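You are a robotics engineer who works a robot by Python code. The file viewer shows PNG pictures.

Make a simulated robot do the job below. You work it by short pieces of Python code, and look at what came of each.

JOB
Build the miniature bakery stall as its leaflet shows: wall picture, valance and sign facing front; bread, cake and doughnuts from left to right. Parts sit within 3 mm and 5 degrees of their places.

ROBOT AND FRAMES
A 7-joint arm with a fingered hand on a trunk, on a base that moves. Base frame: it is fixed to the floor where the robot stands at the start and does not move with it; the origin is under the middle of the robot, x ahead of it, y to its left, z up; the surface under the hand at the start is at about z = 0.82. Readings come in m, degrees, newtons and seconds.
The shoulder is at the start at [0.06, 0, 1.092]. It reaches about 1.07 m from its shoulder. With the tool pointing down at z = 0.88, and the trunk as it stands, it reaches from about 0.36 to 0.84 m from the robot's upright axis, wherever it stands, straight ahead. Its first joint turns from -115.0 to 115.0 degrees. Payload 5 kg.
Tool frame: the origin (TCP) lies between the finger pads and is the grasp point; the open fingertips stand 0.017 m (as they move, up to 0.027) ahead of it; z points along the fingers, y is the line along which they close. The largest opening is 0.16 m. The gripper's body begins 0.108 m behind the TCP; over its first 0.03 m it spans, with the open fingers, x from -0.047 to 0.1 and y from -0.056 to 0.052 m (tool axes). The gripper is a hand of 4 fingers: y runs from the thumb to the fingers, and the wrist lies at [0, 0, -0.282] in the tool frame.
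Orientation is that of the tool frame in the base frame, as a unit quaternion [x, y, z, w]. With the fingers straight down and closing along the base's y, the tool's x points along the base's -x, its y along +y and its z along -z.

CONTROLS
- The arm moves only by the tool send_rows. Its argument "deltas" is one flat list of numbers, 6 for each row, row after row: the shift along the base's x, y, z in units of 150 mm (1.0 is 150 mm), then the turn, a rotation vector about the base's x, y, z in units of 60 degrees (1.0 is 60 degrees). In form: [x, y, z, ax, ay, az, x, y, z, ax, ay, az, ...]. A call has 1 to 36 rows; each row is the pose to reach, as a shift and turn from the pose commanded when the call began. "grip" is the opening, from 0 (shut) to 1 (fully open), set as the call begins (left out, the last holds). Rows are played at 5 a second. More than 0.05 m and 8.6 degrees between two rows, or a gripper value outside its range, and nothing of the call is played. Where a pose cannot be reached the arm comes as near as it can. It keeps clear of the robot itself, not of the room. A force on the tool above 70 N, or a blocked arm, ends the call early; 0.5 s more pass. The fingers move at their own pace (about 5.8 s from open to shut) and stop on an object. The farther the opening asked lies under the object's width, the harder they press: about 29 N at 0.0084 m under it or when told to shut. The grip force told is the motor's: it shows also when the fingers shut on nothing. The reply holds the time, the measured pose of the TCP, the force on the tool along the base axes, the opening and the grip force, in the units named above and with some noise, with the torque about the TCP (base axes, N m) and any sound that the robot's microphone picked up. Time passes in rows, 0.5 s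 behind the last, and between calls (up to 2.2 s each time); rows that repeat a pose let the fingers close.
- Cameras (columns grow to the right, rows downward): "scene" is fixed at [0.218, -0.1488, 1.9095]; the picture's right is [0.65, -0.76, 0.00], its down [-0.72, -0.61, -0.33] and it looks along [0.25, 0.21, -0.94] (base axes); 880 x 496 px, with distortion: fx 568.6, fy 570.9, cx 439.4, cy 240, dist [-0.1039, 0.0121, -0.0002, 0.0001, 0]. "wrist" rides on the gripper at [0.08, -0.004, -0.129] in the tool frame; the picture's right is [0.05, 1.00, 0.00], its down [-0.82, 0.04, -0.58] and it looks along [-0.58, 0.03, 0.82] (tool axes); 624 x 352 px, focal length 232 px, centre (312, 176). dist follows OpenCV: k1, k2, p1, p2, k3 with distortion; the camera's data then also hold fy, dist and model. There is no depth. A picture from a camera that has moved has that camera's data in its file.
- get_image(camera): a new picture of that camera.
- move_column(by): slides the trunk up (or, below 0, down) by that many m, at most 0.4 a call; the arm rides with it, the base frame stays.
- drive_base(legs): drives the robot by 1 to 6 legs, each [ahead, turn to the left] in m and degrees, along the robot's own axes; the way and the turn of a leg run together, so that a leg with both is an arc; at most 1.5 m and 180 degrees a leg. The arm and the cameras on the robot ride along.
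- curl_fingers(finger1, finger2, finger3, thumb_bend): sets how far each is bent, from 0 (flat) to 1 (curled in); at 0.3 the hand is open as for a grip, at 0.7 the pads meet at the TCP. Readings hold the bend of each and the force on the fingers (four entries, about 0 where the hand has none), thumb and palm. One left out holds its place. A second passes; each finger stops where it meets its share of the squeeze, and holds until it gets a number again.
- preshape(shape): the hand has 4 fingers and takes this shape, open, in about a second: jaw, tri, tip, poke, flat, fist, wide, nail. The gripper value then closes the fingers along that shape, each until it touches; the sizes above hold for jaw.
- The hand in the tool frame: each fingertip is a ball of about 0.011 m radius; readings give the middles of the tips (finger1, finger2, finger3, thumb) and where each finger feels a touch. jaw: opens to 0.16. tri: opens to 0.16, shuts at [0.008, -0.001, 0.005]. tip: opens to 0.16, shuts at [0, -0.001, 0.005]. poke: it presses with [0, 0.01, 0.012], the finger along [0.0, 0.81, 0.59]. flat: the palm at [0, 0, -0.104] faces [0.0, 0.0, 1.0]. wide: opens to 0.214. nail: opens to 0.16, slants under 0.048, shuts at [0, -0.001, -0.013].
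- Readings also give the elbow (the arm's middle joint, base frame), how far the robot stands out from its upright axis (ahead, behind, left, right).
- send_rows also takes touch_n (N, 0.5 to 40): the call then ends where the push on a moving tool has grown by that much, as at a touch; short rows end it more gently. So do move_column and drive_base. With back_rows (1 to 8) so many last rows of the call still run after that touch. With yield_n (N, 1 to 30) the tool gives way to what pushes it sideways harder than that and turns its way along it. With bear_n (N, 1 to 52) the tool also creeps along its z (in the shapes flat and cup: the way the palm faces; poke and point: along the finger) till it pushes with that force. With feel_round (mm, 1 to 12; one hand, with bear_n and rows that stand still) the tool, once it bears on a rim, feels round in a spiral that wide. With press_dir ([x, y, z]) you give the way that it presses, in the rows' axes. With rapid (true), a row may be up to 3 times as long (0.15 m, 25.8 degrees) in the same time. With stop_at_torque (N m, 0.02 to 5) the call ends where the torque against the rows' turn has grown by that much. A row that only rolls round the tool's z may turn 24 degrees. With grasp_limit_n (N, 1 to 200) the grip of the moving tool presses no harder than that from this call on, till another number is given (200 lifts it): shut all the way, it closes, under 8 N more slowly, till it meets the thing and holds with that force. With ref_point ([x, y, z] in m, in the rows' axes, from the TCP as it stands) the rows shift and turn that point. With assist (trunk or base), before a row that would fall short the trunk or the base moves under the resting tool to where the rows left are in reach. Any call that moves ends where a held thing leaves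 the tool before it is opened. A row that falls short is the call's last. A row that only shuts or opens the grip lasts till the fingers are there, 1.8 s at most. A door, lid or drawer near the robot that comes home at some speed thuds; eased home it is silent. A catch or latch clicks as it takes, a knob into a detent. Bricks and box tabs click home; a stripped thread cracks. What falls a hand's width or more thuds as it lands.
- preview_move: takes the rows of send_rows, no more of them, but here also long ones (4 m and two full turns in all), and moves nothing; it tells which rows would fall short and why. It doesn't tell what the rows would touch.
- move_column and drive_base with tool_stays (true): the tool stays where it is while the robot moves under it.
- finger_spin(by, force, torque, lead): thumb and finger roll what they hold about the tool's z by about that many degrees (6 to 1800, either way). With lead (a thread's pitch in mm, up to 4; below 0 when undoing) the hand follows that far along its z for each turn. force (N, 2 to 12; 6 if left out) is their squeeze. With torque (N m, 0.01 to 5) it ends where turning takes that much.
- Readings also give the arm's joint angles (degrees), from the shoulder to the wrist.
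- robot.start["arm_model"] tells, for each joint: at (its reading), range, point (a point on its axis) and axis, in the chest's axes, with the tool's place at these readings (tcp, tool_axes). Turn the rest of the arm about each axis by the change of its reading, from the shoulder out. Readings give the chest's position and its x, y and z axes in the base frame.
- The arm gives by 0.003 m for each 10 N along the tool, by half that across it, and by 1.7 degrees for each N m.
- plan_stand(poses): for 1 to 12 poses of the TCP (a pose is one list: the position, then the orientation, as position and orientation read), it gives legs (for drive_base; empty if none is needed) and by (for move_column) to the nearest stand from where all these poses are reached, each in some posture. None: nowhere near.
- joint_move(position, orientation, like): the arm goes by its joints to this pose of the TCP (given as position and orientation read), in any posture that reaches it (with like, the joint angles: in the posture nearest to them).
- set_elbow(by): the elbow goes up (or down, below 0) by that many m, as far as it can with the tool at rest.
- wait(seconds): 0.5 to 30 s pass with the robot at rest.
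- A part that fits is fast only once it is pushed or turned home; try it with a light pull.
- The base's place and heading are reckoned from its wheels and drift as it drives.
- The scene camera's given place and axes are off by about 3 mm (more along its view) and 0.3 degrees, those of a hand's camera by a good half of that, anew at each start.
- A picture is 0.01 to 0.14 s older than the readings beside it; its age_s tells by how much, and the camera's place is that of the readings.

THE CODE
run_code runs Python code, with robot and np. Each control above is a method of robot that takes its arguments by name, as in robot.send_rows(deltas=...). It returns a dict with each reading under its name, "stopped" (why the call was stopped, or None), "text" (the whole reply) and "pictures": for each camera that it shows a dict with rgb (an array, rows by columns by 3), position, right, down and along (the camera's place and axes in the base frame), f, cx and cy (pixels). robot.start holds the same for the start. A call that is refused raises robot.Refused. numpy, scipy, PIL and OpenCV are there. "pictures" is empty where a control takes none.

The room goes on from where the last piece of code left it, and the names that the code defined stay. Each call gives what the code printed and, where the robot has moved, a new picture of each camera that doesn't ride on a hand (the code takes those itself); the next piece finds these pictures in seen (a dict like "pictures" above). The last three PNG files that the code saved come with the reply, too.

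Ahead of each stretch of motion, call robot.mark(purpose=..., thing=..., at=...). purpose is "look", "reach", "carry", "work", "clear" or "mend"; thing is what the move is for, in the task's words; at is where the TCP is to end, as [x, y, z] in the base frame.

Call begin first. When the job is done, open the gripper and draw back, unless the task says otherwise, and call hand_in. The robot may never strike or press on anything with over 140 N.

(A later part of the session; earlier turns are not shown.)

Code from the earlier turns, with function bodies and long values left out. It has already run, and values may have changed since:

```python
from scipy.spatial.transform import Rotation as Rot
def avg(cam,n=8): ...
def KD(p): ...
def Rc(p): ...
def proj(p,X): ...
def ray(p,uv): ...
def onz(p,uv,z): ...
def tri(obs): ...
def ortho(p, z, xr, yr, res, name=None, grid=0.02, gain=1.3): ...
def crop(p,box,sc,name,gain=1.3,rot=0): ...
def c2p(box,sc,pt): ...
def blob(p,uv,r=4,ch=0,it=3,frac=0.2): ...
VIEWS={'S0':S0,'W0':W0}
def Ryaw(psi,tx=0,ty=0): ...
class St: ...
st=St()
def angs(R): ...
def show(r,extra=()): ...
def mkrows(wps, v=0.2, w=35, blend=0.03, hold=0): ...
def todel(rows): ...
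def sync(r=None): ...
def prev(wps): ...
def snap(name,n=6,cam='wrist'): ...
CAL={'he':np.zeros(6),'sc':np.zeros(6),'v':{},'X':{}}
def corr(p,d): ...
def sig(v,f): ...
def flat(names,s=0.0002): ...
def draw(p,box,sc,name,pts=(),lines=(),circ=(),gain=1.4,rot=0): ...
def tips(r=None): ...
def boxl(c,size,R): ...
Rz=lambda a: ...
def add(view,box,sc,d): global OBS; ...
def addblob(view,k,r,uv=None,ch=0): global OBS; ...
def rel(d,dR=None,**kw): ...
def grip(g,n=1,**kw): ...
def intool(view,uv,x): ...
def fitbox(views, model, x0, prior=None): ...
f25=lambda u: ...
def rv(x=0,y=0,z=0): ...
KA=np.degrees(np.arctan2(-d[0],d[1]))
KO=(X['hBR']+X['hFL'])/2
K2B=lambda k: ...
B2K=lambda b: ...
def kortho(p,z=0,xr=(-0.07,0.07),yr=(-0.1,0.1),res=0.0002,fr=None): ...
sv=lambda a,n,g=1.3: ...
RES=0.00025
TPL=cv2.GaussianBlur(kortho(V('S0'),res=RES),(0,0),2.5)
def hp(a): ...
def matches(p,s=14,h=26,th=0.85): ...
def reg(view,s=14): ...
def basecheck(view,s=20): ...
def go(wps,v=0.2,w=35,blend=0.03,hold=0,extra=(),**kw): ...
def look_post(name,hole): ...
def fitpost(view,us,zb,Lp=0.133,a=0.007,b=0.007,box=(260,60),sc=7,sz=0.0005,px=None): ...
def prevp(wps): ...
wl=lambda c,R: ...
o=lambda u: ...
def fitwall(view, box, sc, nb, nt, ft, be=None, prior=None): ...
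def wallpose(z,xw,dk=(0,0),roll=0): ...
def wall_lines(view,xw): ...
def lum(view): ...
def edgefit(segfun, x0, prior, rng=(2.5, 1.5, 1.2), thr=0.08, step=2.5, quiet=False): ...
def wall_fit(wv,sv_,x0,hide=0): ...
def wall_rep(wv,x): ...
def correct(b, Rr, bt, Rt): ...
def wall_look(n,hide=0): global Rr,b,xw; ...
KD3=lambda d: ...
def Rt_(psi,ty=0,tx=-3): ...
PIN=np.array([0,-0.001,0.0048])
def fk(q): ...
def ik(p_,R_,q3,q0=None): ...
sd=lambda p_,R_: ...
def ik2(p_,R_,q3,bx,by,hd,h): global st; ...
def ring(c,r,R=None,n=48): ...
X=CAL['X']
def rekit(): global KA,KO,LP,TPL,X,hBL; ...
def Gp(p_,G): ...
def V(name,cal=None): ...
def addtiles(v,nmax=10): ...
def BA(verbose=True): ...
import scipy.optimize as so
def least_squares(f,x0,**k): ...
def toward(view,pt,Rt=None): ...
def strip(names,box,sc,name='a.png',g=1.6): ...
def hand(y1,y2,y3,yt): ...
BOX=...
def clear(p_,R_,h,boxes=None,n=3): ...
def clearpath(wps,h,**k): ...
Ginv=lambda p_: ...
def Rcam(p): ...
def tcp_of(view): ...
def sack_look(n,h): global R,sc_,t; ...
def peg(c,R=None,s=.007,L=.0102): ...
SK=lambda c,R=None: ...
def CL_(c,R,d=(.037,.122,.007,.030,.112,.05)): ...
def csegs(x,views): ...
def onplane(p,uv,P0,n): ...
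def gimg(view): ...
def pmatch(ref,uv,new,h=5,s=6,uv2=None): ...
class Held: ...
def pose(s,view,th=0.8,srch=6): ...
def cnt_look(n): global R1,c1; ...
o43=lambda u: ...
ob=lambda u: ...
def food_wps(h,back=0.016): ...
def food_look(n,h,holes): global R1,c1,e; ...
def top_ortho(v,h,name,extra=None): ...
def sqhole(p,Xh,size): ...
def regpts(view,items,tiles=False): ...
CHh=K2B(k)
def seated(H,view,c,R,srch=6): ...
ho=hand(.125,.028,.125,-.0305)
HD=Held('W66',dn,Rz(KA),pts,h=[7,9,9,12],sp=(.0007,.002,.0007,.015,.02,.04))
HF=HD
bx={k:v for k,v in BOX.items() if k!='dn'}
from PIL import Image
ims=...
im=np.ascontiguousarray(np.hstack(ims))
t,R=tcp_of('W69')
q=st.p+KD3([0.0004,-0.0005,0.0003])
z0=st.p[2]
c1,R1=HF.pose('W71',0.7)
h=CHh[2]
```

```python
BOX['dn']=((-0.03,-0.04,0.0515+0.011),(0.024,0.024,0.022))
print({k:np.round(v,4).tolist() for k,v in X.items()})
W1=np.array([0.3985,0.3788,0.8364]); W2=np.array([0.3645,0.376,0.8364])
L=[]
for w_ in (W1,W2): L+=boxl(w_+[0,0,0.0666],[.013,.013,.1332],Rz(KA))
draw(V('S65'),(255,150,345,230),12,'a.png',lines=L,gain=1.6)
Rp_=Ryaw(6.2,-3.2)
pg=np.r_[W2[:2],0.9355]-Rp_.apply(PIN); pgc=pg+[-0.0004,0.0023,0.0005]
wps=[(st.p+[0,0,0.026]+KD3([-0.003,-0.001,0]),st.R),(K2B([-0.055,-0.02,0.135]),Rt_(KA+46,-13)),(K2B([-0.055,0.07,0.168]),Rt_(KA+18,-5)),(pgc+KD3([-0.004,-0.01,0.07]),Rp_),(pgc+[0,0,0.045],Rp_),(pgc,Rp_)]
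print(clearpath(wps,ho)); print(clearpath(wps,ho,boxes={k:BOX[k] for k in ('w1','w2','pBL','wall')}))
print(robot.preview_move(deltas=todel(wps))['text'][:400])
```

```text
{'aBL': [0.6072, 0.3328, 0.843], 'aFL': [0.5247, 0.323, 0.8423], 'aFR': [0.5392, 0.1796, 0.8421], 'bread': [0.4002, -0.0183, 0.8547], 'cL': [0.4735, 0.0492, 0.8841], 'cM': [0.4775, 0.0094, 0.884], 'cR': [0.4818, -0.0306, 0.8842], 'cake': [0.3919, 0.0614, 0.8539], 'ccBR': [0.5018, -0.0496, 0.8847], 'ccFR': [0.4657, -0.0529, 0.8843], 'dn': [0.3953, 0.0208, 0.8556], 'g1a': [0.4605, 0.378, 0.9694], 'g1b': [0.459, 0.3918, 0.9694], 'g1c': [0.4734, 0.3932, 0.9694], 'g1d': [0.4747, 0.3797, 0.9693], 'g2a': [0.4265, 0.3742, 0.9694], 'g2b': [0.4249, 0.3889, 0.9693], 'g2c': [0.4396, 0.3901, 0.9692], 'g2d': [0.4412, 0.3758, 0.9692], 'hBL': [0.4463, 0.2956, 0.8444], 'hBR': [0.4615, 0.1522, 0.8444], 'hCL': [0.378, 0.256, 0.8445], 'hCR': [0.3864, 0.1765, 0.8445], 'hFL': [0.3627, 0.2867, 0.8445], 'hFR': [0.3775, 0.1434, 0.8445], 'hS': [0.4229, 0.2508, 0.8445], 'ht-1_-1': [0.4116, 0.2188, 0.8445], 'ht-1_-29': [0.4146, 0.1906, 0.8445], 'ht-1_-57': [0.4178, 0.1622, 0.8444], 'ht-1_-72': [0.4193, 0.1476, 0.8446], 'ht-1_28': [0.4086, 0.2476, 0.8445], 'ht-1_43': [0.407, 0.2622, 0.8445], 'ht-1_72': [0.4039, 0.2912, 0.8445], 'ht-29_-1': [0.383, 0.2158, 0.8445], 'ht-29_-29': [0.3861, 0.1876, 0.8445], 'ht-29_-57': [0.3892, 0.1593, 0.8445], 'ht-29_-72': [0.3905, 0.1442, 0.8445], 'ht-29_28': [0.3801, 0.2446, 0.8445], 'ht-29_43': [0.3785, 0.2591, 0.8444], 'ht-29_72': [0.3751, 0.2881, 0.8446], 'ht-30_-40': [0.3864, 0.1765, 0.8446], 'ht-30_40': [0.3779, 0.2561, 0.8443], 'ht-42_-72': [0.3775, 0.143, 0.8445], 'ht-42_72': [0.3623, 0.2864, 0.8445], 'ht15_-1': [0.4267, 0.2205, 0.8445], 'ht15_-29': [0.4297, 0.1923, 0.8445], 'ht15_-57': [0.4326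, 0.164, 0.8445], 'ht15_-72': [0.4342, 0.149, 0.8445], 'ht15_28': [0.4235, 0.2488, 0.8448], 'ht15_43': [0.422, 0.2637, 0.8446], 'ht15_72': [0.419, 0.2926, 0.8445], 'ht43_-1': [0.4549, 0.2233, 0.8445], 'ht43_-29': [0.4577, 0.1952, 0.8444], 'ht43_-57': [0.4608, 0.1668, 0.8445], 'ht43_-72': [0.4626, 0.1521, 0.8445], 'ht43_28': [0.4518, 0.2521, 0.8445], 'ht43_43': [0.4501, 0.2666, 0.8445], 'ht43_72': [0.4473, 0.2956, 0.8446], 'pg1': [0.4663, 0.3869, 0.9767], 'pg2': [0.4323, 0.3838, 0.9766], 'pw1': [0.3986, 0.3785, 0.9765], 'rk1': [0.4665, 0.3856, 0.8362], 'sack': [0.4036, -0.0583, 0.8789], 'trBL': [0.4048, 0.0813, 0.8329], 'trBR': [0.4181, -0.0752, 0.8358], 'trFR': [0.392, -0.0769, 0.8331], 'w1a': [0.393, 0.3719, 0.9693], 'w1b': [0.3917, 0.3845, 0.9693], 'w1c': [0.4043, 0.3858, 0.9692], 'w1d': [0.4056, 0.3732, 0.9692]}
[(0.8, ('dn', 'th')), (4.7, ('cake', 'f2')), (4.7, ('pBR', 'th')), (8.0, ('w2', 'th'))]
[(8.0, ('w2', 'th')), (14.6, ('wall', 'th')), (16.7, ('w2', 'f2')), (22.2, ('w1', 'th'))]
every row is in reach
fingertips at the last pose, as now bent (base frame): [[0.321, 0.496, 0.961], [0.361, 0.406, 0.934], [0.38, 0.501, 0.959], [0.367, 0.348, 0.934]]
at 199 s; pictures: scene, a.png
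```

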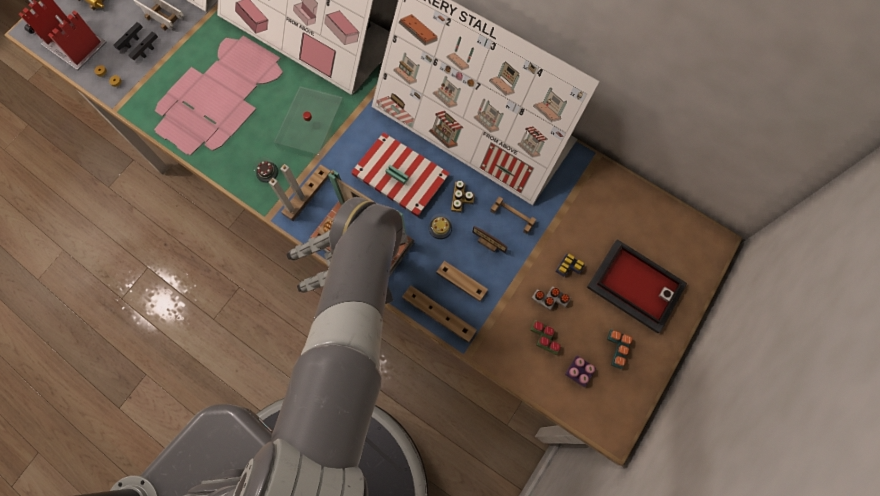

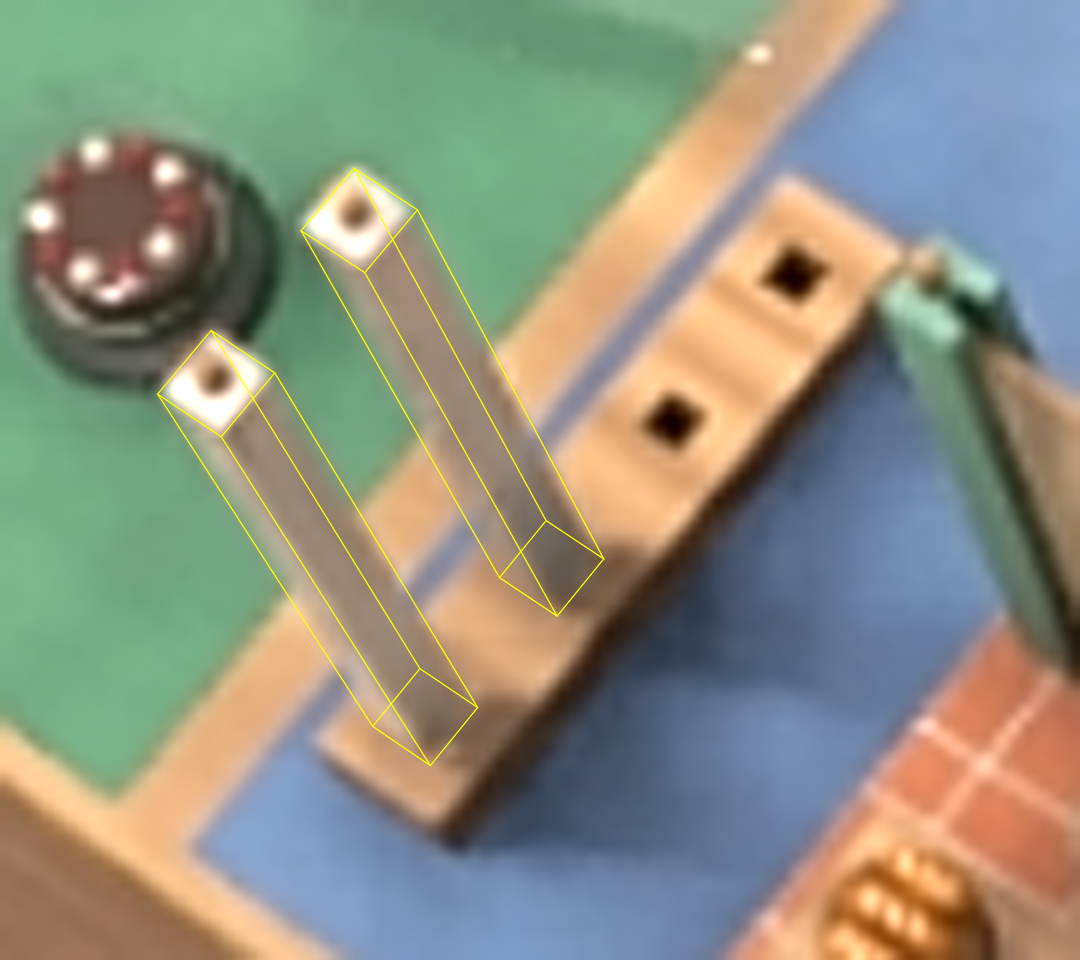

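```python
robot.mark(purpose='reach',thing='front post',at=pg.tolist())
r=go(wps,v=[0.06,0.15,0.18,0.15,0.1,0.06],blend=0.015)
snap('W72',12); snap('S72',4,cam='scene'); 
try: reg('W72')
except Exception as ex: print(ex)
L=[]
for w_ in (W1,W2): L+=boxl(w_+[0,0,0.0666],[.013,.013,.1332],Rz(KA))
draw(V('W72'),(260,60,370,230),7,'a.png',lines=L,gain=1.5)
crop(V('W72'),(0,0,624,352),2,'b.png',1.4)
print(tcp_of('W72')[0]-pg)
```

```text
t 202.5 stop None pos [0.3642 0.3783 0.9392] ang [ 6.08 -3.44 -0.07] F [0.3, 0.4, -0.1] T [0.0, 0.0, 0.0] w 0.0354 ff 0.0
   q [-5.3, 33.8, 47.2, 95.8, -44.5, 70.2, -55.9] elbow [0.1703, 0.0528, 1.3715] fingerF [0.0, 0.1, 0.0, 0.0, 0.1, 0.0]
reg W72 4 shift mm [0.08 0.34 0.  ] corr [-0.7 -0.3  0.4  0.6  1.6 -3. ] rms 0.13
[ 0.0008 -0.0001 -0.0017]
at 203 s; pictures: scene, a.png, b.png
```

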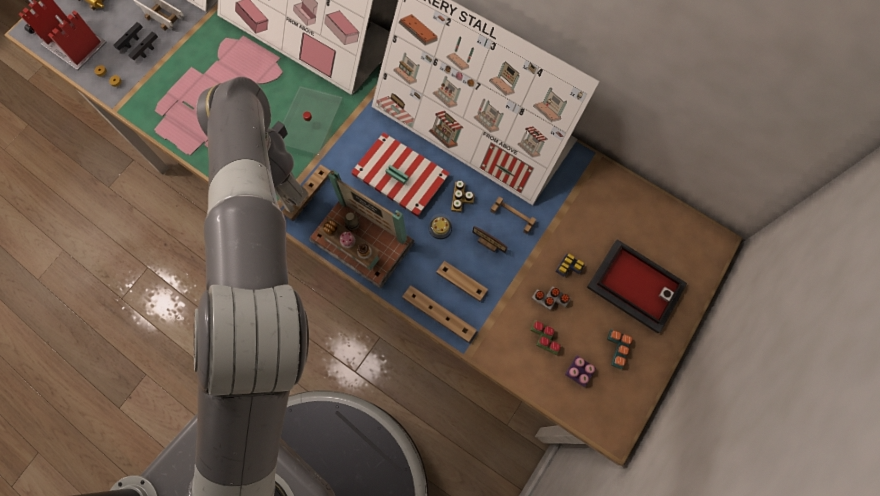

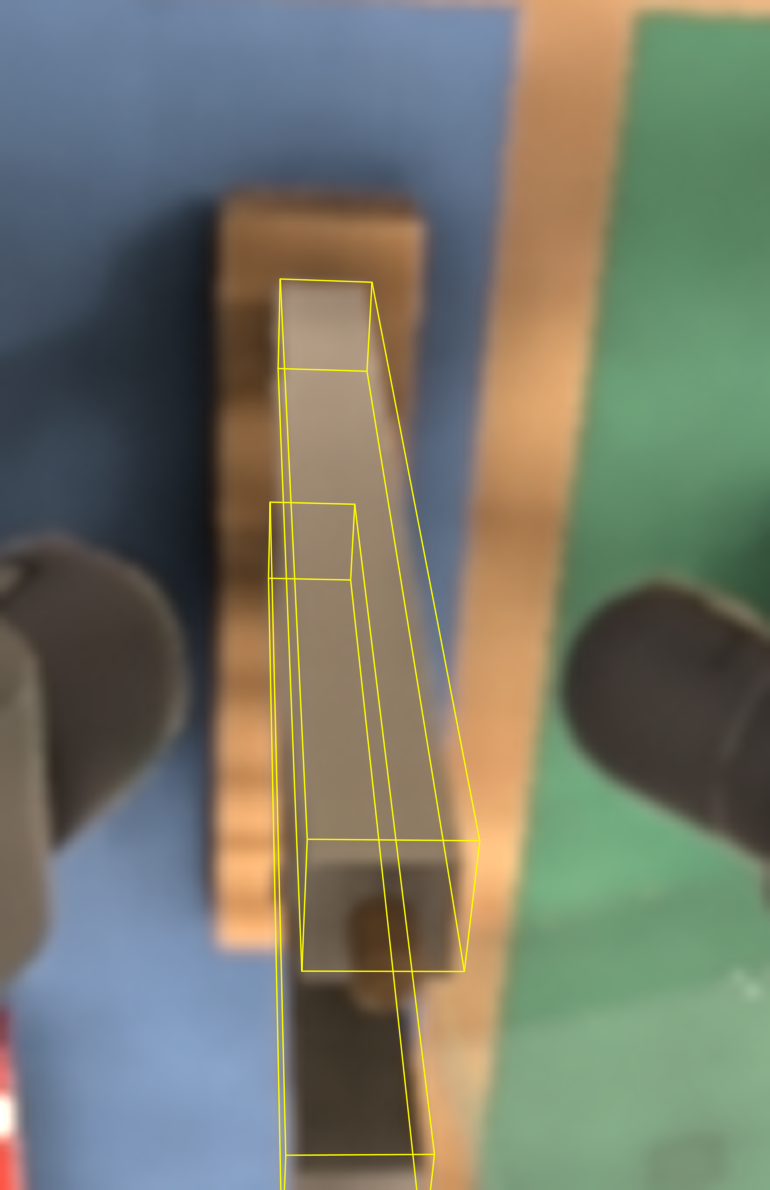

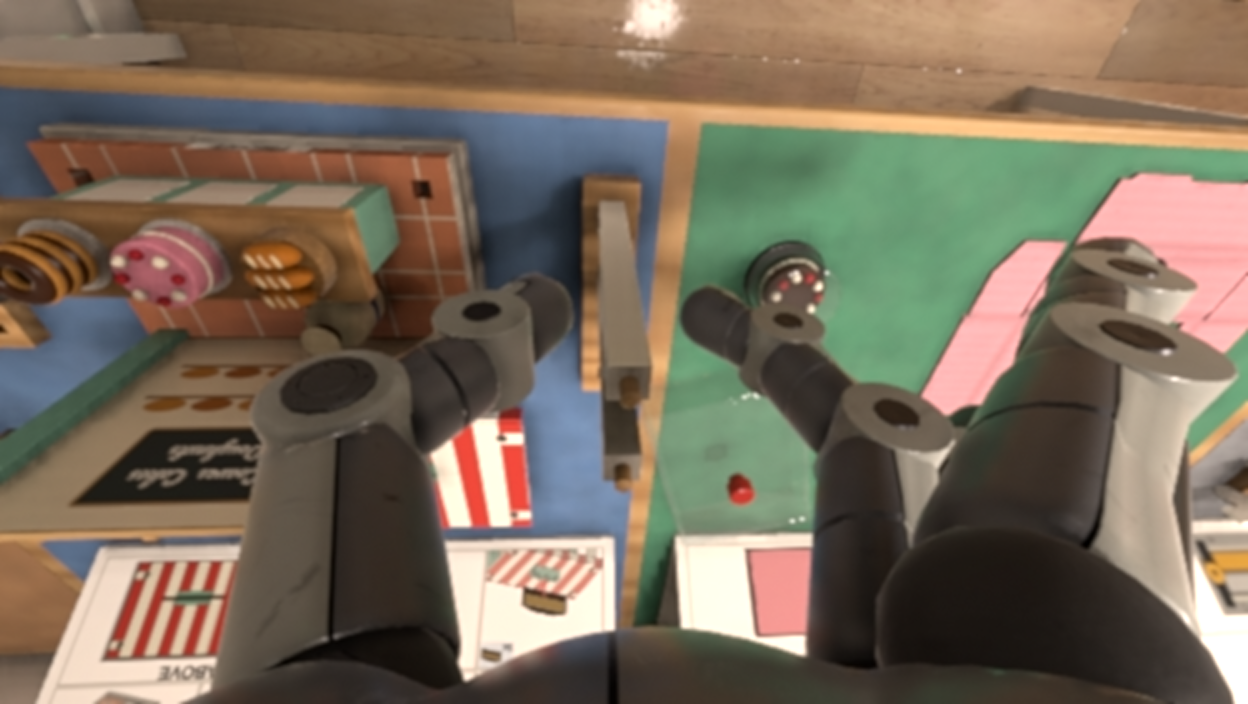

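```python
x=fitpost('W72',[(276,285),(368,288),(304,862),(462,864),(301,983),(450,983)],0.8364,a=0.0061,b=0.0061)
crop(V('W72'),(290,90,330,115),24,'a.png',1.7); crop(V('W72'),(290,172,335,210),24,'b.png',2.2)
```

```text
res px [ 0.4  0.  -0.4 -0.  -0.1  0.1  0.2 -0.1 -0.2  0.   0.1 -0.  -0.1  0.   0. ]
bottom [0.3651 0.3756 0.8363] kit [-0.0304  0.1602 -0.0082] tilt [-0.0274  0.6459  0.0569] yaw 6.3 pinch(tool) [-0.0009 -0.0013  0.0044] tcp [0.3652 0.3766 0.9387] below tcp 0.1024
at 203 s; pictures: a.png, b.png
```

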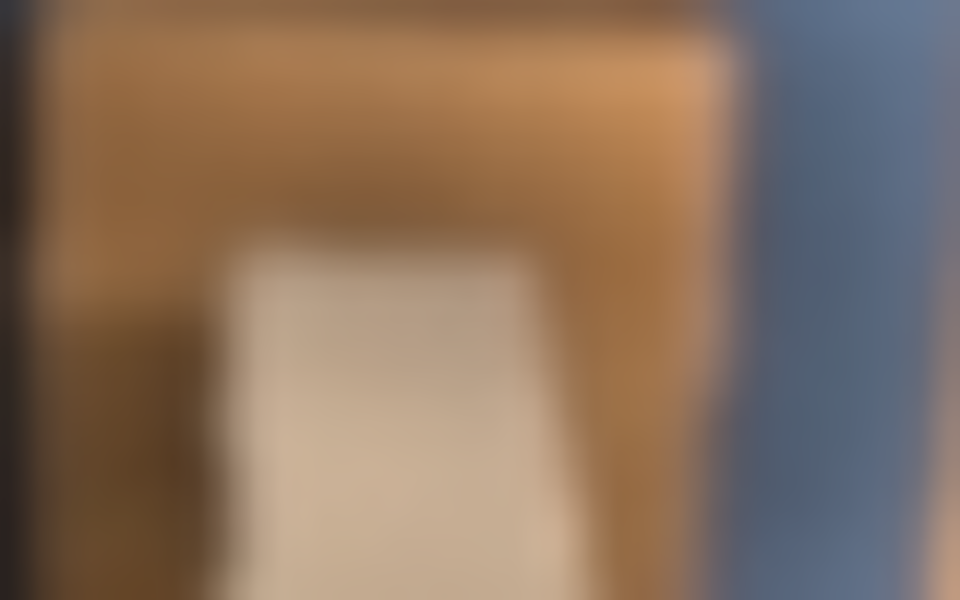

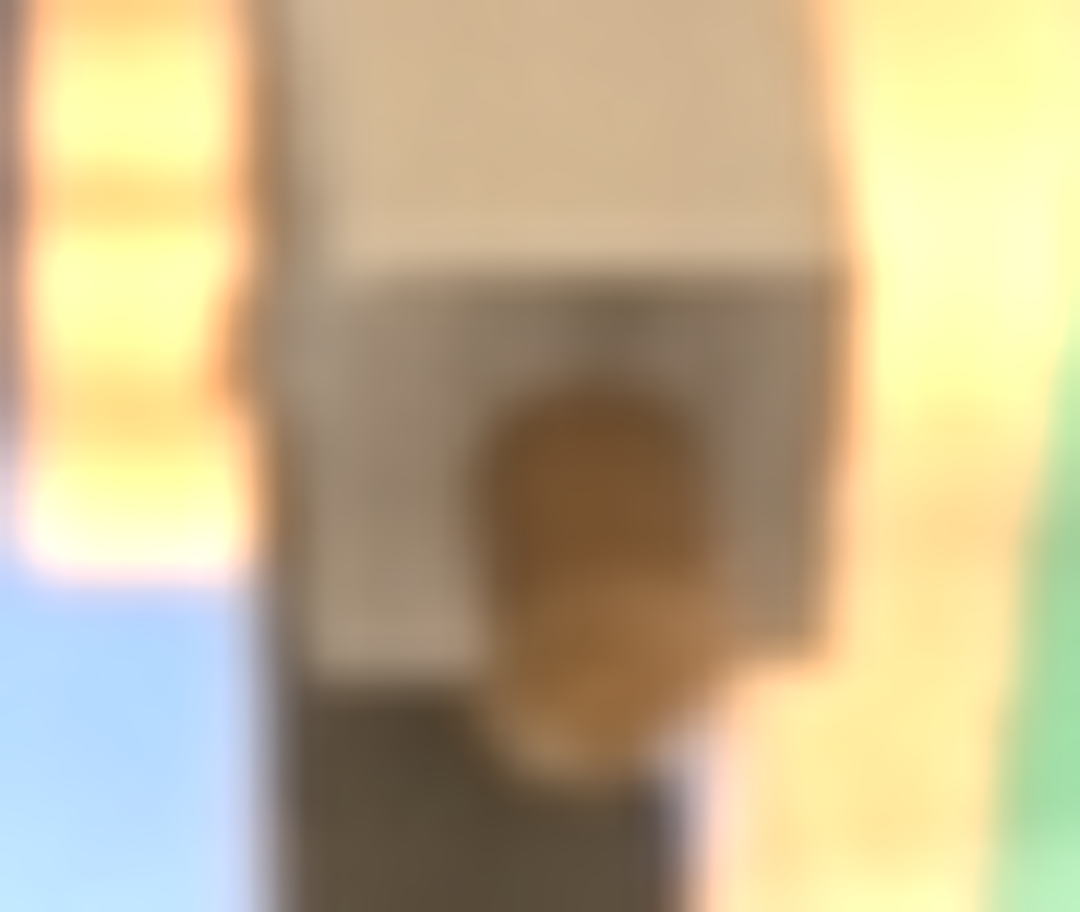

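```python
xp0=x.copy(); q=st.p+st.R.apply([-0.0005,-0.001,0])
r=go([(q,st.R)],v=0.02,hold=4,grip=0,grasp_limit_n=15,extra=['fingertips','touch'])
snap('W73',12); reg('W73')
def postsegs(view,a=0.006,Lp=0.133,zs=(0.003,0.08),yaw=None):
    def f(x):
        R=Rot.from_rotvec(x[3:6])*Rz(KA); P=lambda *m:x[:3]+R.apply(m)
        return [(view,P(-a,-a*.7,0),P(-a,a*.7,0)),(view,P(-a,a,zs[0]),P(-a,a,zs[1])),(view,P(-a,-a,zs[0]),P(-a,-a,0.02)),(view,P(-a,a,0.115),P(-a,a,Lp-.002)),
                (view,P(-a,-a*.6,Lp),P(-a,a*.8,Lp)),(view,P(-a*.8,a,Lp),P(a*.8,a,Lp)),(view,P(a,-a*.85,Lp),P(a,-a*.35,Lp))]
    return f
def postfit(view,x0,L0,sz=0.0004,px=None,spx=0.0005,hole=None,**k):
    t,R=tcp_of(view); psi=angs(R)[0]
    pin=lambda x:R.inv().apply(x[:3]+Rot.from_rotvec(x[3:]).apply([0,0,t[2]-0.0045-x[2]])-t)
    x=edgefit(postsegs(view),x0,lambda x:[(t[2]-x[2]-L0)/sz,(x[5]-np.radians(psi-KA))/0.03,0 if px is None else (pin(x)[0]-px)/spx],**k)
    print('bottom kit mm',np.round(B2K(x[:3])*1e3,1),'tilt',np.round(np.degrees(x[3:]),1),'pinch(tool)',pin(x),'below tcp',round(t[2]-x[2],4))
    Rr=Rot.from_rotvec(x[3:])*Rz(KA)
    if hole is not None: print('peg tip - hole mm',np.round((B2K(x[:3]+Rr.apply([0,0,-.0095]))-B2K(hole))*1e3,1))
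    draw(V(view),(260,60,370,230),7,'a.png',lines=boxl(x[:3]+Rr.apply([0,0,.0665]),[.012,.012,.133],Rr)+[boxl(x[:3]+Rr.apply([0,0,-.0095]),[.0074,.0074,0],Rr)[0]],pts=[] if hole is None else [hole],gain=1.6)
    return x
t,R=tcp_of('W72'); L0=t[2]-0.8364
xa=postfit('W72',xp0,L0,sz=0.0001,thr=0.04)
xb=postfit('W73',xa,L0,sz=0.0002,thr=0.04)
```

```text
t 205.3 stop None pos [0.3641 0.3779 0.9391] ang [ 6.08 -3.44 -0.07] F [-0.6, -0.3, -0.2] T [0.04, -0.04, -0.02] w 0.0063 ff 14.9
   q [-5.2, 33.7, 47.2, 95.9, -44.4, 70.1, -56.0] elbow [0.1706, 0.0495, 1.3674] fingerF [0.0, 14.1, 0.0, 0.0, 14.0, 0.1]
   fingertips [[0.0297, 0.1001, 0.0037], [-0.0004, 0.0122, 0.0062], [-0.03, 0.1034, 0.0007], [0.0006, -0.0161, 0.0039]]
   touch [None, [-0.0001, 0.0056, 0.0057], None, [-0.0004, -0.007, 0.0041]]
    ['mean force: [-0.07, 0.29, 0.05]']
reg W73 4 shift mm [-0.36  0.34  0.  ] corr [-0.2  0.2  0.1 -0.4 -0.5 -0.4] rms 0.09
edges 0:3/-0.0 1:14/-0.0 2:2/-0.4 3:6/0.0 4:6/-0.0 5:5/-0.1 6:2/-0.1
bottom kit mm [-30.7 160.2  -8.1] tilt [-0.1  0.6  0.2] pinch(tool) [-0.0006 -0.0012  0.0044] below tcp 0.1023
edges 0:3/-0.0 1:14/0.0 2:2/-0.4 3:5/0.1 4:6/-0.0 5:5/-0.1 6:2/-0.3
bottom kit mm [-29.9 159.6  -7.9] tilt [-0.1  0.8 -0.1] pinch(tool) [-0.0011 -0.0008  0.0045] below tcp 0.1023
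at 205 s; pictures: scene, a.png
```

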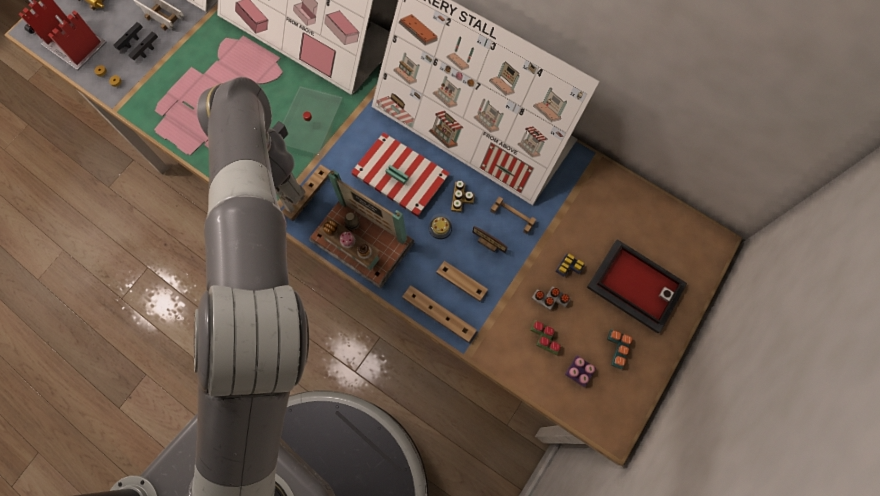

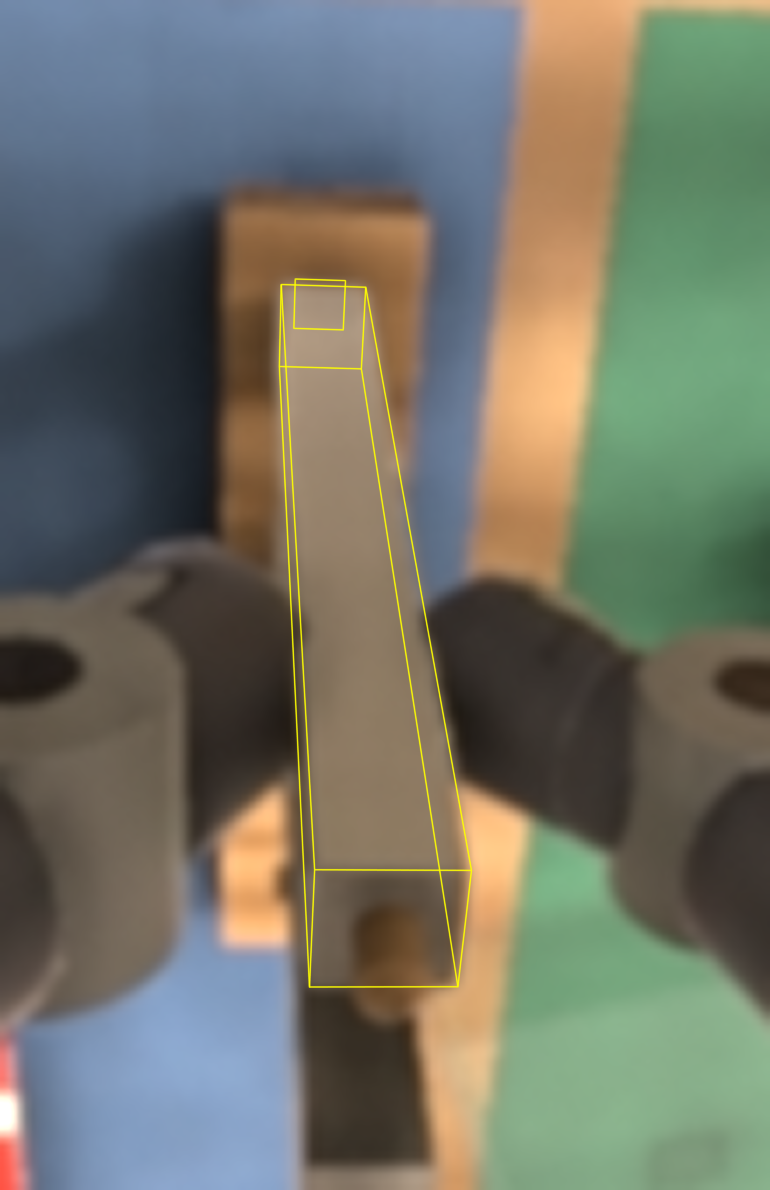

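```python
hFR=K2B([-0.0422,-0.072,0]); hFL=K2B([-0.0422,0.072,0]); print(hFR-X['hFR'],hFL-X['hFL'])
d=st.p-xb[:3]; Rq=st.R
pt=lambda k:K2B(k)+d
wps=[(st.p+[0,0,0.013],Rq),(st.p+[0,0,0.028]+KD3([-0.012,-0.003,0]),Rq),(pt([-0.078,0.11,0.03]),Rq),(pt([-0.078,-0.05,0.028]),Rq),(pt([-0.062,-0.076,0.026]),Rq),(pt([-0.0422,-0.074,0.024]),Rq),(pt([-0.0422,-0.072,0.018]),Rq)]
hc=hand(.1,.012,.1,-.016); bx={k:v for k,v in BOX.items() if k!='w2'}
print(clearpath(wps,hc,boxes=bx)); pv=robot.preview_move(deltas=todel(wps))['text']; print(pv[:200])
if pv.startswith('every row'):
    robot.mark(purpose='carry',thing='front post',at=pt([-0.0422,-0.072,0]).tolist())
    p0=st.p.copy(); r=go(wps,v=[0.018,0.06,0.12,0.15,0.08,0.05,0.025],blend=0.012)
    snap('W74',12); reg('W74'); x0=xb.copy(); x0[:3]+=tcp_of('W74')[0]-tcp_of('W73')[0]
    xc=postfit('W74',x0,L0,sz=0.002,px=-0.0011,spx=0.0002,hole=hFR,thr=0.04,rng=(4,2,1.2))
```

```text
[ 0.      0.0001 -0.    ] [-0.0002  0.     -0.    ]
[(15.7, ('w1', 'th')), (32.7, ('dn', 'f2')), (33.3, ('w1', 'f2')), (35.5, ('w1', 'f3'))]
every row is in reach
fingertips at the last pose, as now bent (base frame): [[0.335, 0.242, 0.968], [0.375, 0.158, 0.96], [0.395, 0.251, 0.97], [0.378, 0.129, 0.961]]
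t 209.6 stop None pos [0.3759 0.1478 0.9649] ang [ 6.08 -3.1   0.06] F [0.0, 1.0, 0.4] T [-0.01, 0.04, -0.01] w 0.0062 ff 14.6
   q [28.2, 16.5, 51.0, 113.3, -29.8, 65.6, -85.8] elbow [0.0679, -0.0373, 1.4306] fingerF [0.0, 14.0, 0.0, 0.0, 13.9, 0.0]
no reg 1
edges 0:3/0.1 1:14/0.0 2:2/-0.2 3:6/0.1 4:6/0.1 5:5/-0.1 6:2/-0.3
bottom kit mm [-44.6 -74.2  17.3] tilt [-1.5  1.2  0.1] pinch(tool) [-0.0011 -0.0007  0.0045] below tcp 0.1025
peg tip - hole mm [-2.7 -2.4  7.8]
at 210 s; pictures: scene, a.png
```

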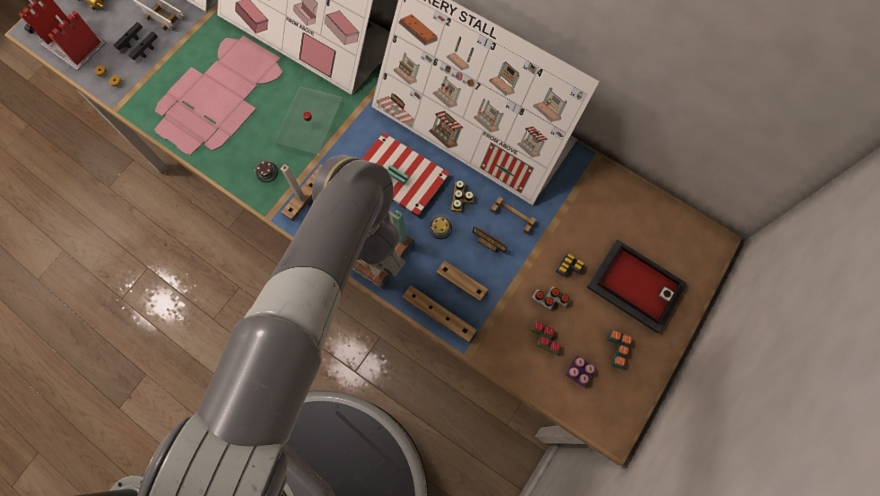

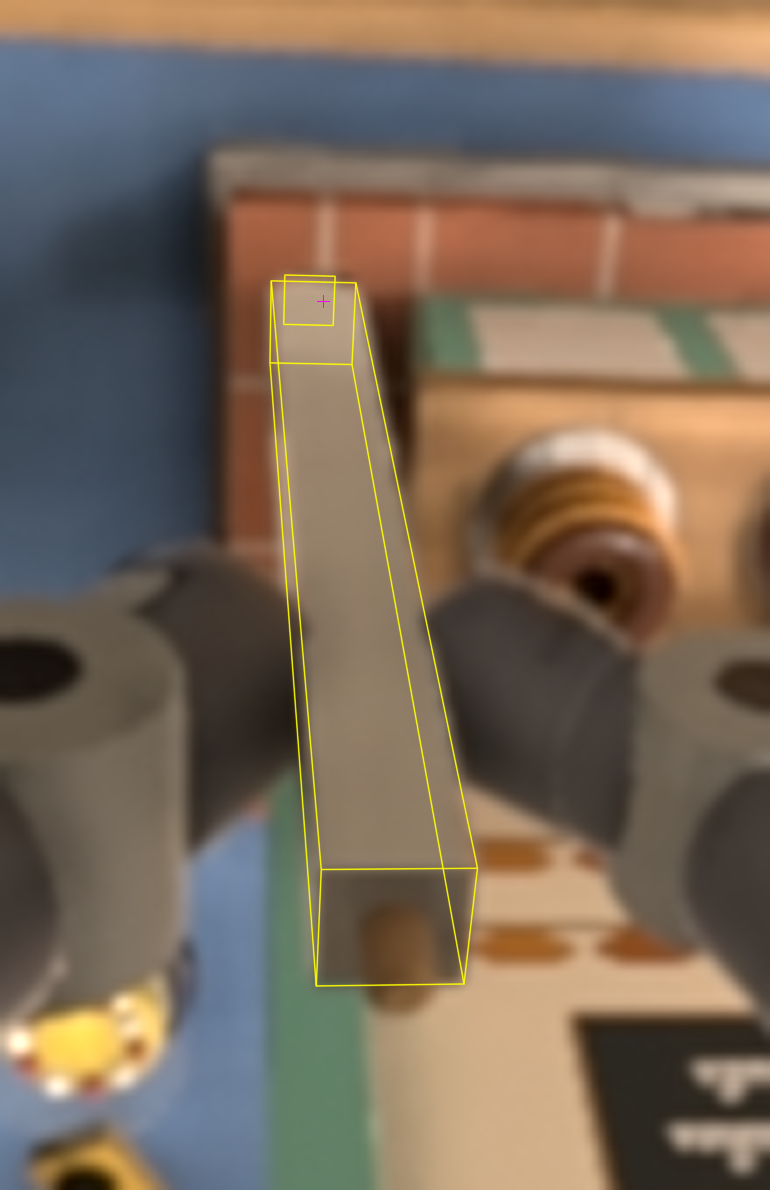

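```python
A=np.clip(kortho(V('W74'),res=RES)*1.6,0,255).astype(np.uint8); B=np.clip(TPL*1.4,0,255).astype(np.uint8); print(RES,A.shape,B.shape)
Image.fromarray(np.hstack([A[300:,400:],B[300:,400:]])).save('a.png')
```

```text
0.00025 (560, 800, 3) (560, 800, 3)
at 210 s; pictures: a.png
```

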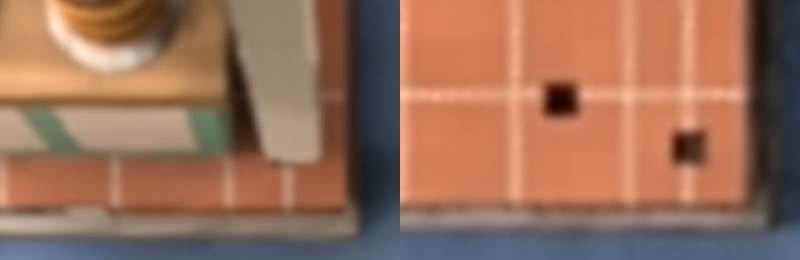

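```python
GY={k:np.mean([B2K(v)[1] for n,v in X.items() if n.startswith('ht') and n.split('_')[1]==str(k) and not n.startswith(('ht-30','ht-42'))]) for k in (-72,-57,-29,-1,28,43,72)}
GX={k:np.mean([B2K(v)[0] for n,v in X.items() if n.startswith('ht%d_'%k)]) for k in (-29,-1,15,43)}
print(GY,GX)
def ridge(p,ax,c,rng,w=0.004):
    res=.0001
    a=kortho(p,xr=(c-w,c+w),yr=rng,res=res).mean(1) if ax==0 else kortho(p,xr=rng,yr=(c-w,c+w),res=res).mean(0)
    g=np.log(a[:,1]+a[:,2]); i=np.arange(len(g)); g=g-np.polyval(np.polyfit(np.r_[i[:10],i[-10:]],np.r_[g[:10],g[-10:]],1),i)
    hi=np.clip(g-.5*g.max(),0,None); return w-(hi@i)/hi.sum()*res,g.max()
def fedge(img_or_p,rng,c=-0.057,w=0.003):
    res=.0001; a=kortho(img_or_p,xr=(c-w,c+w),yr=rng,res=res).mean(1); g=a[:,0]-a[:,1]; h=(g[:8].mean()+g[-8:].mean())/2
    j=np.where((g[:-1]>h)&(g[1:]<=h))[0][0]; return c+w-j*res
for v in ['W62','W68','W69','W72','W73','W74']:
    try: print(v,[round(fedge(V(v),r_)*1e3,1) for r_ in ((-0.07,-0.06),(-0.055,-0.035),(0.005,0.02),(0.047,0.068))])
    except Exception as ex: print(v,ex)
p=V('W74')
for k in GY: print(k,np.round(ridge(p,1,GY[k],(-0.054,-0.049)),4))
for k in (-29,-1): print('x',k,np.round(ridge(p,0,GX[k],(-0.085,-0.082)),4))
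```

```text
{-72: np.float64(-0.07235220751516028), -57: np.float64(-0.05740982854005049), -29: np.float64(-0.02890096750815391), -1: np.float64(-0.0005947610090862966), 28: np.float64(0.028237541435069093), 43: np.float64(0.04298971313927984), 72: np.float64(0.07210617468846994)} {-29: np.float64(-0.029205205672523677), -1: np.float64(-0.00038397688422280984), 15: np.float64(0.014673743343246894), 43: np.float64(0.043035126450122405)}
W62 [np.float64(-56.6), np.float64(-57.6), np.float64(-56.3), np.float64(-56.8)]
W68 [np.float64(-56.9), np.float64(-56.8), np.float64(-56.4), np.float64(-56.9)]
W69 [np.float64(-57.1), np.float64(-57.2), np.float64(-56.2), np.float64(-57.1)]
W72 [np.float64(-57.2), np.float64(-57.5), np.float64(-56.1), np.float64(-57.2)]
W73 [np.float64(-57.7), np.float64(-58.0), np.float64(-56.3), np.float64(-57.2)]
W74 [np.float64(-57.8), np.float64(-58.0), np.float64(-56.7), np.float64(-57.1)]
-72 [0.0004 0.4097]
-57 [0.0003 0.3345]
-29 [0.0001 0.347 ]
-1 [0.0002 0.3671]
28 [-0.0002  0.3258]
43 [-0.0002  0.3368]
72 [-0.0008  0.3278]
x -29 [0.0002 0.3345]
x -1 [0.0001 0.3378]
at 210 s; pictures: none, as the robot has not moved
```

```python
def regl(view,ys,xs,fe=()):
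    CAL['v'].pop(view,None); p=V(view); obs=[]
    for k in ys:
        d_,c_=ridge(p,1,GY[k],(-0.054,-0.049))
        if c_>0.2: obs.append((1,GY[k],proj(p,K2B([-0.0515,GY[k]+d_,0]))[0],.0002))
    for k,r_ in xs:
        d_,c_=ridge(p,0,GX[k],r_)
        if c_>0.2: obs.append((0,GX[k],proj(p,K2B([GX[k]+d_,np.mean(r_),0]))[0],.0002))
    for r_ in fe: obs.append((0,-0.0574,proj(p,K2B([fedge(p,r_),np.mean(r_),0]))[0],.0004))
    def f(x):
        q=V(view,{'he':CAL['he'],'v':{view:x}})
        return np.r_[[(B2K(np.ravel(onz(q,uv,KO[2])))[a]-c)/s for a,c,uv,s in obs],x/np.r_[[.0005]*3,[.002]*3]]
    s=so.least_squares(f,np.zeros(6),loss='soft_l1',x_scale=1e-3); CAL['v'][view]=s.x
    sg=np.array([o[3] for o in obs]); print('regl',view,'before',np.round(f(np.zeros(6))[:-6]*sg*1e3,1),'after',np.round(s.fun[:-6]*sg*1e3,1))
RR=([-72,-57,-29,-1,28],[(-29,(-0.085,-0.082)),(-1,(-0.085,-0.082))],[(-0.07,-0.06)])
regl('W74',*RR); xc=postfit('W74',xc,L0,sz=0.001,px=-0.0011,spx=0.0002,hole=hFR,thr=0.04)
def cmd_for(view,b,Rr,bt,Rt):
    t,R=tcp_of(view); dR=Rt*Rr.inv(); return st.p+(bt+dR.apply(t-b)-t),dR*st.R
q,Rq=cmd_for('W74',xc[:3],Rot.from_rotvec(xc[3:]),hFR+[0,0,0.013],rv(0,0.4,0))
r=go([(q,Rq)],v=0.012,w=5)
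snap('W75',12); regl('W75',*RR); xd=postfit('W75',np.r_[hFR+[0,0,0.013],0,0.007,0],L0,sz=0.001,px=-0.0011,spx=0.0002,hole=hFR,thr=0.04)
```

```text
regl W74 before [ 0.4  0.3  0.1  0.2 -0.2  0.2  0.1 -0.4] after [ 0.2  0.1 -0.1  0.1 -0.3  0.1 -0.  -0.5]
edges 0:3/0.1 1:14/0.0 2:2/-0.1 3:6/0.1 4:6/0.1 5:5/-0.1 6:2/-0.3
bottom kit mm [-44.8 -74.4  17.6] tilt [-1.5  1.2  0.1] pinch(tool) [-0.0011 -0.0007  0.0045] below tcp 0.1025
peg tip - hole mm [-2.9 -2.6  8.1]
t 210.7 stop None pos [0.3778 0.1449 0.9588] ang [ 6.23 -4.77 -0.83] F [0.2, 0.4, -0.4] T [0.05, 0.01, -0.02] w 0.0062 ff 15.0
   q [29.8, 16.3, 51.5, 114.5, -27.4, 62.8, -86.7] elbow [0.0656, -0.0405, 1.4266] fingerF [0.0, 13.9, 0.1, 0.0, 14.1, 0.0]
regl W75 before [ 0.6  0.4  0.2  0.2 -0.3  0.3  0.1 -0.3] after [ 0.3  0.1 -0.   0.  -0.4  0.1 -0.  -0.5]
edges 0:3/0.0 1:14/0.0 2:2/-0.2 3:6/0.1 4:6/0.1 5:5/-0.0 6:2/-0.3
bottom kit mm [-41.9 -71.7  12.3] tilt [0.2 0.6 0. ] pinch(tool) [-0.0011 -0.0007  0.0045] below tcp 0.1026
peg tip - hole mm [0.2 0.3 2.8]
at 211 s; pictures: scene, a.png
```

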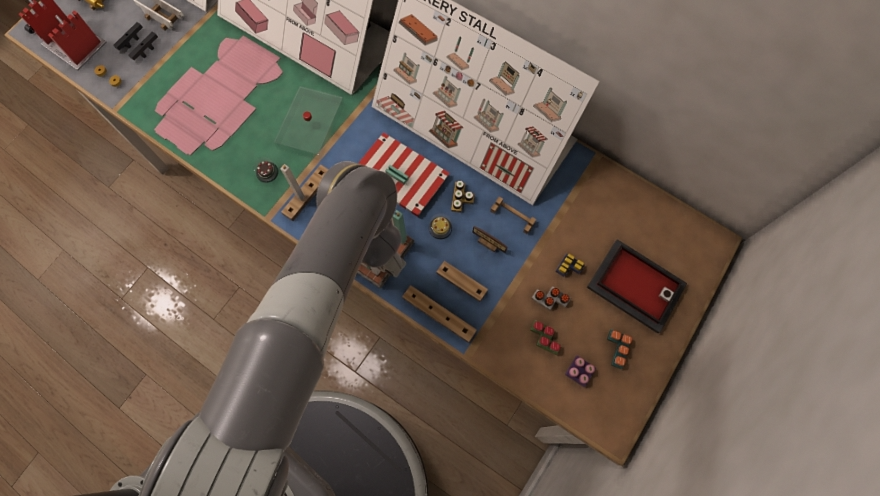

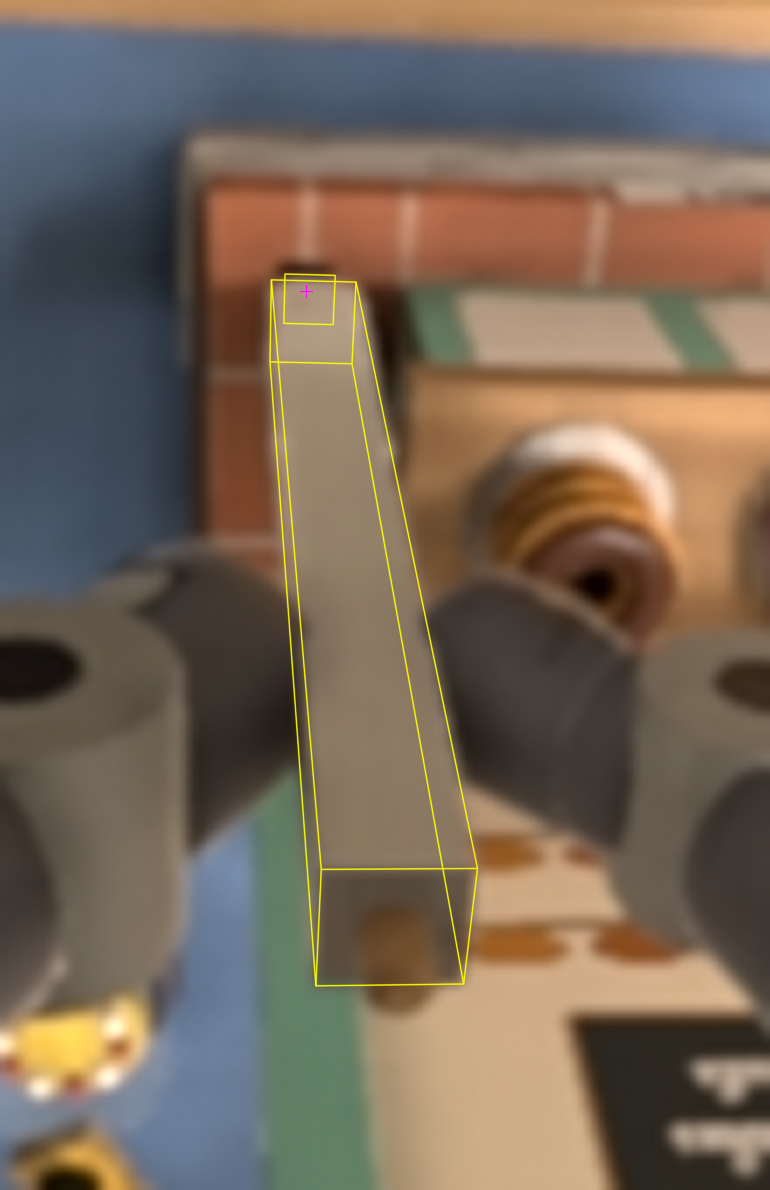

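```python
z0=st.p[2]
r=go([(st.p+KD3([-0.0001,-0.0002,-0.003]),st.R),(st.p+KD3([-0.0001,-0.0002,-0.015]),st.R)],v=0.013,touch_n=3)
print('down',z0-st.p[2])
snap('W76',12); regl('W76',*RR); x0=xd.copy(); x0[2]-=z0-st.p[2]; xe=postfit('W76',x0,L0,sz=0.001,px=-0.0011,spx=0.0002,hole=hFR,thr=0.04)
```

```text
t 212.6 stop None pos [0.3769 0.1442 0.9476] ang [ 6.23 -4.77 -0.95] F [0.4, 0.8, 0.3] T [-0.01, -0.04, -0.03] w 0.0062 ff 15.1
   q [30.4, 18.0, 52.4, 115.4, -28.9, 60.9, -84.5] elbow [0.0737, -0.0429, 1.4253] fingerF [0.1, 14.3, 0.0, 0.0, 14.2, 0.0]
down 0.015000000000000346
regl W76 before [-0.6 -0.6 -0.7 -0.6 -0.9  0.8 -0.1] after [ 0.1 -0.  -0.1  0.1 -0.2  0.2 -0.7]
edges 0:2/-0.1 1:14/0.1 2:2/-0.5 3:6/0.1 4:6/-0.0 5:5/-0.0 6:2/-0.0
bottom kit mm [-42.  -72.2  -0. ] tilt [ 0.4  0.6 -0. ] pinch(tool) [-0.0011 -0.0007  0.0045] below tcp 0.1019
peg tip - hole mm [ 0.1 -0.1 -9.5]
at 213 s; pictures: scene, a.png
```

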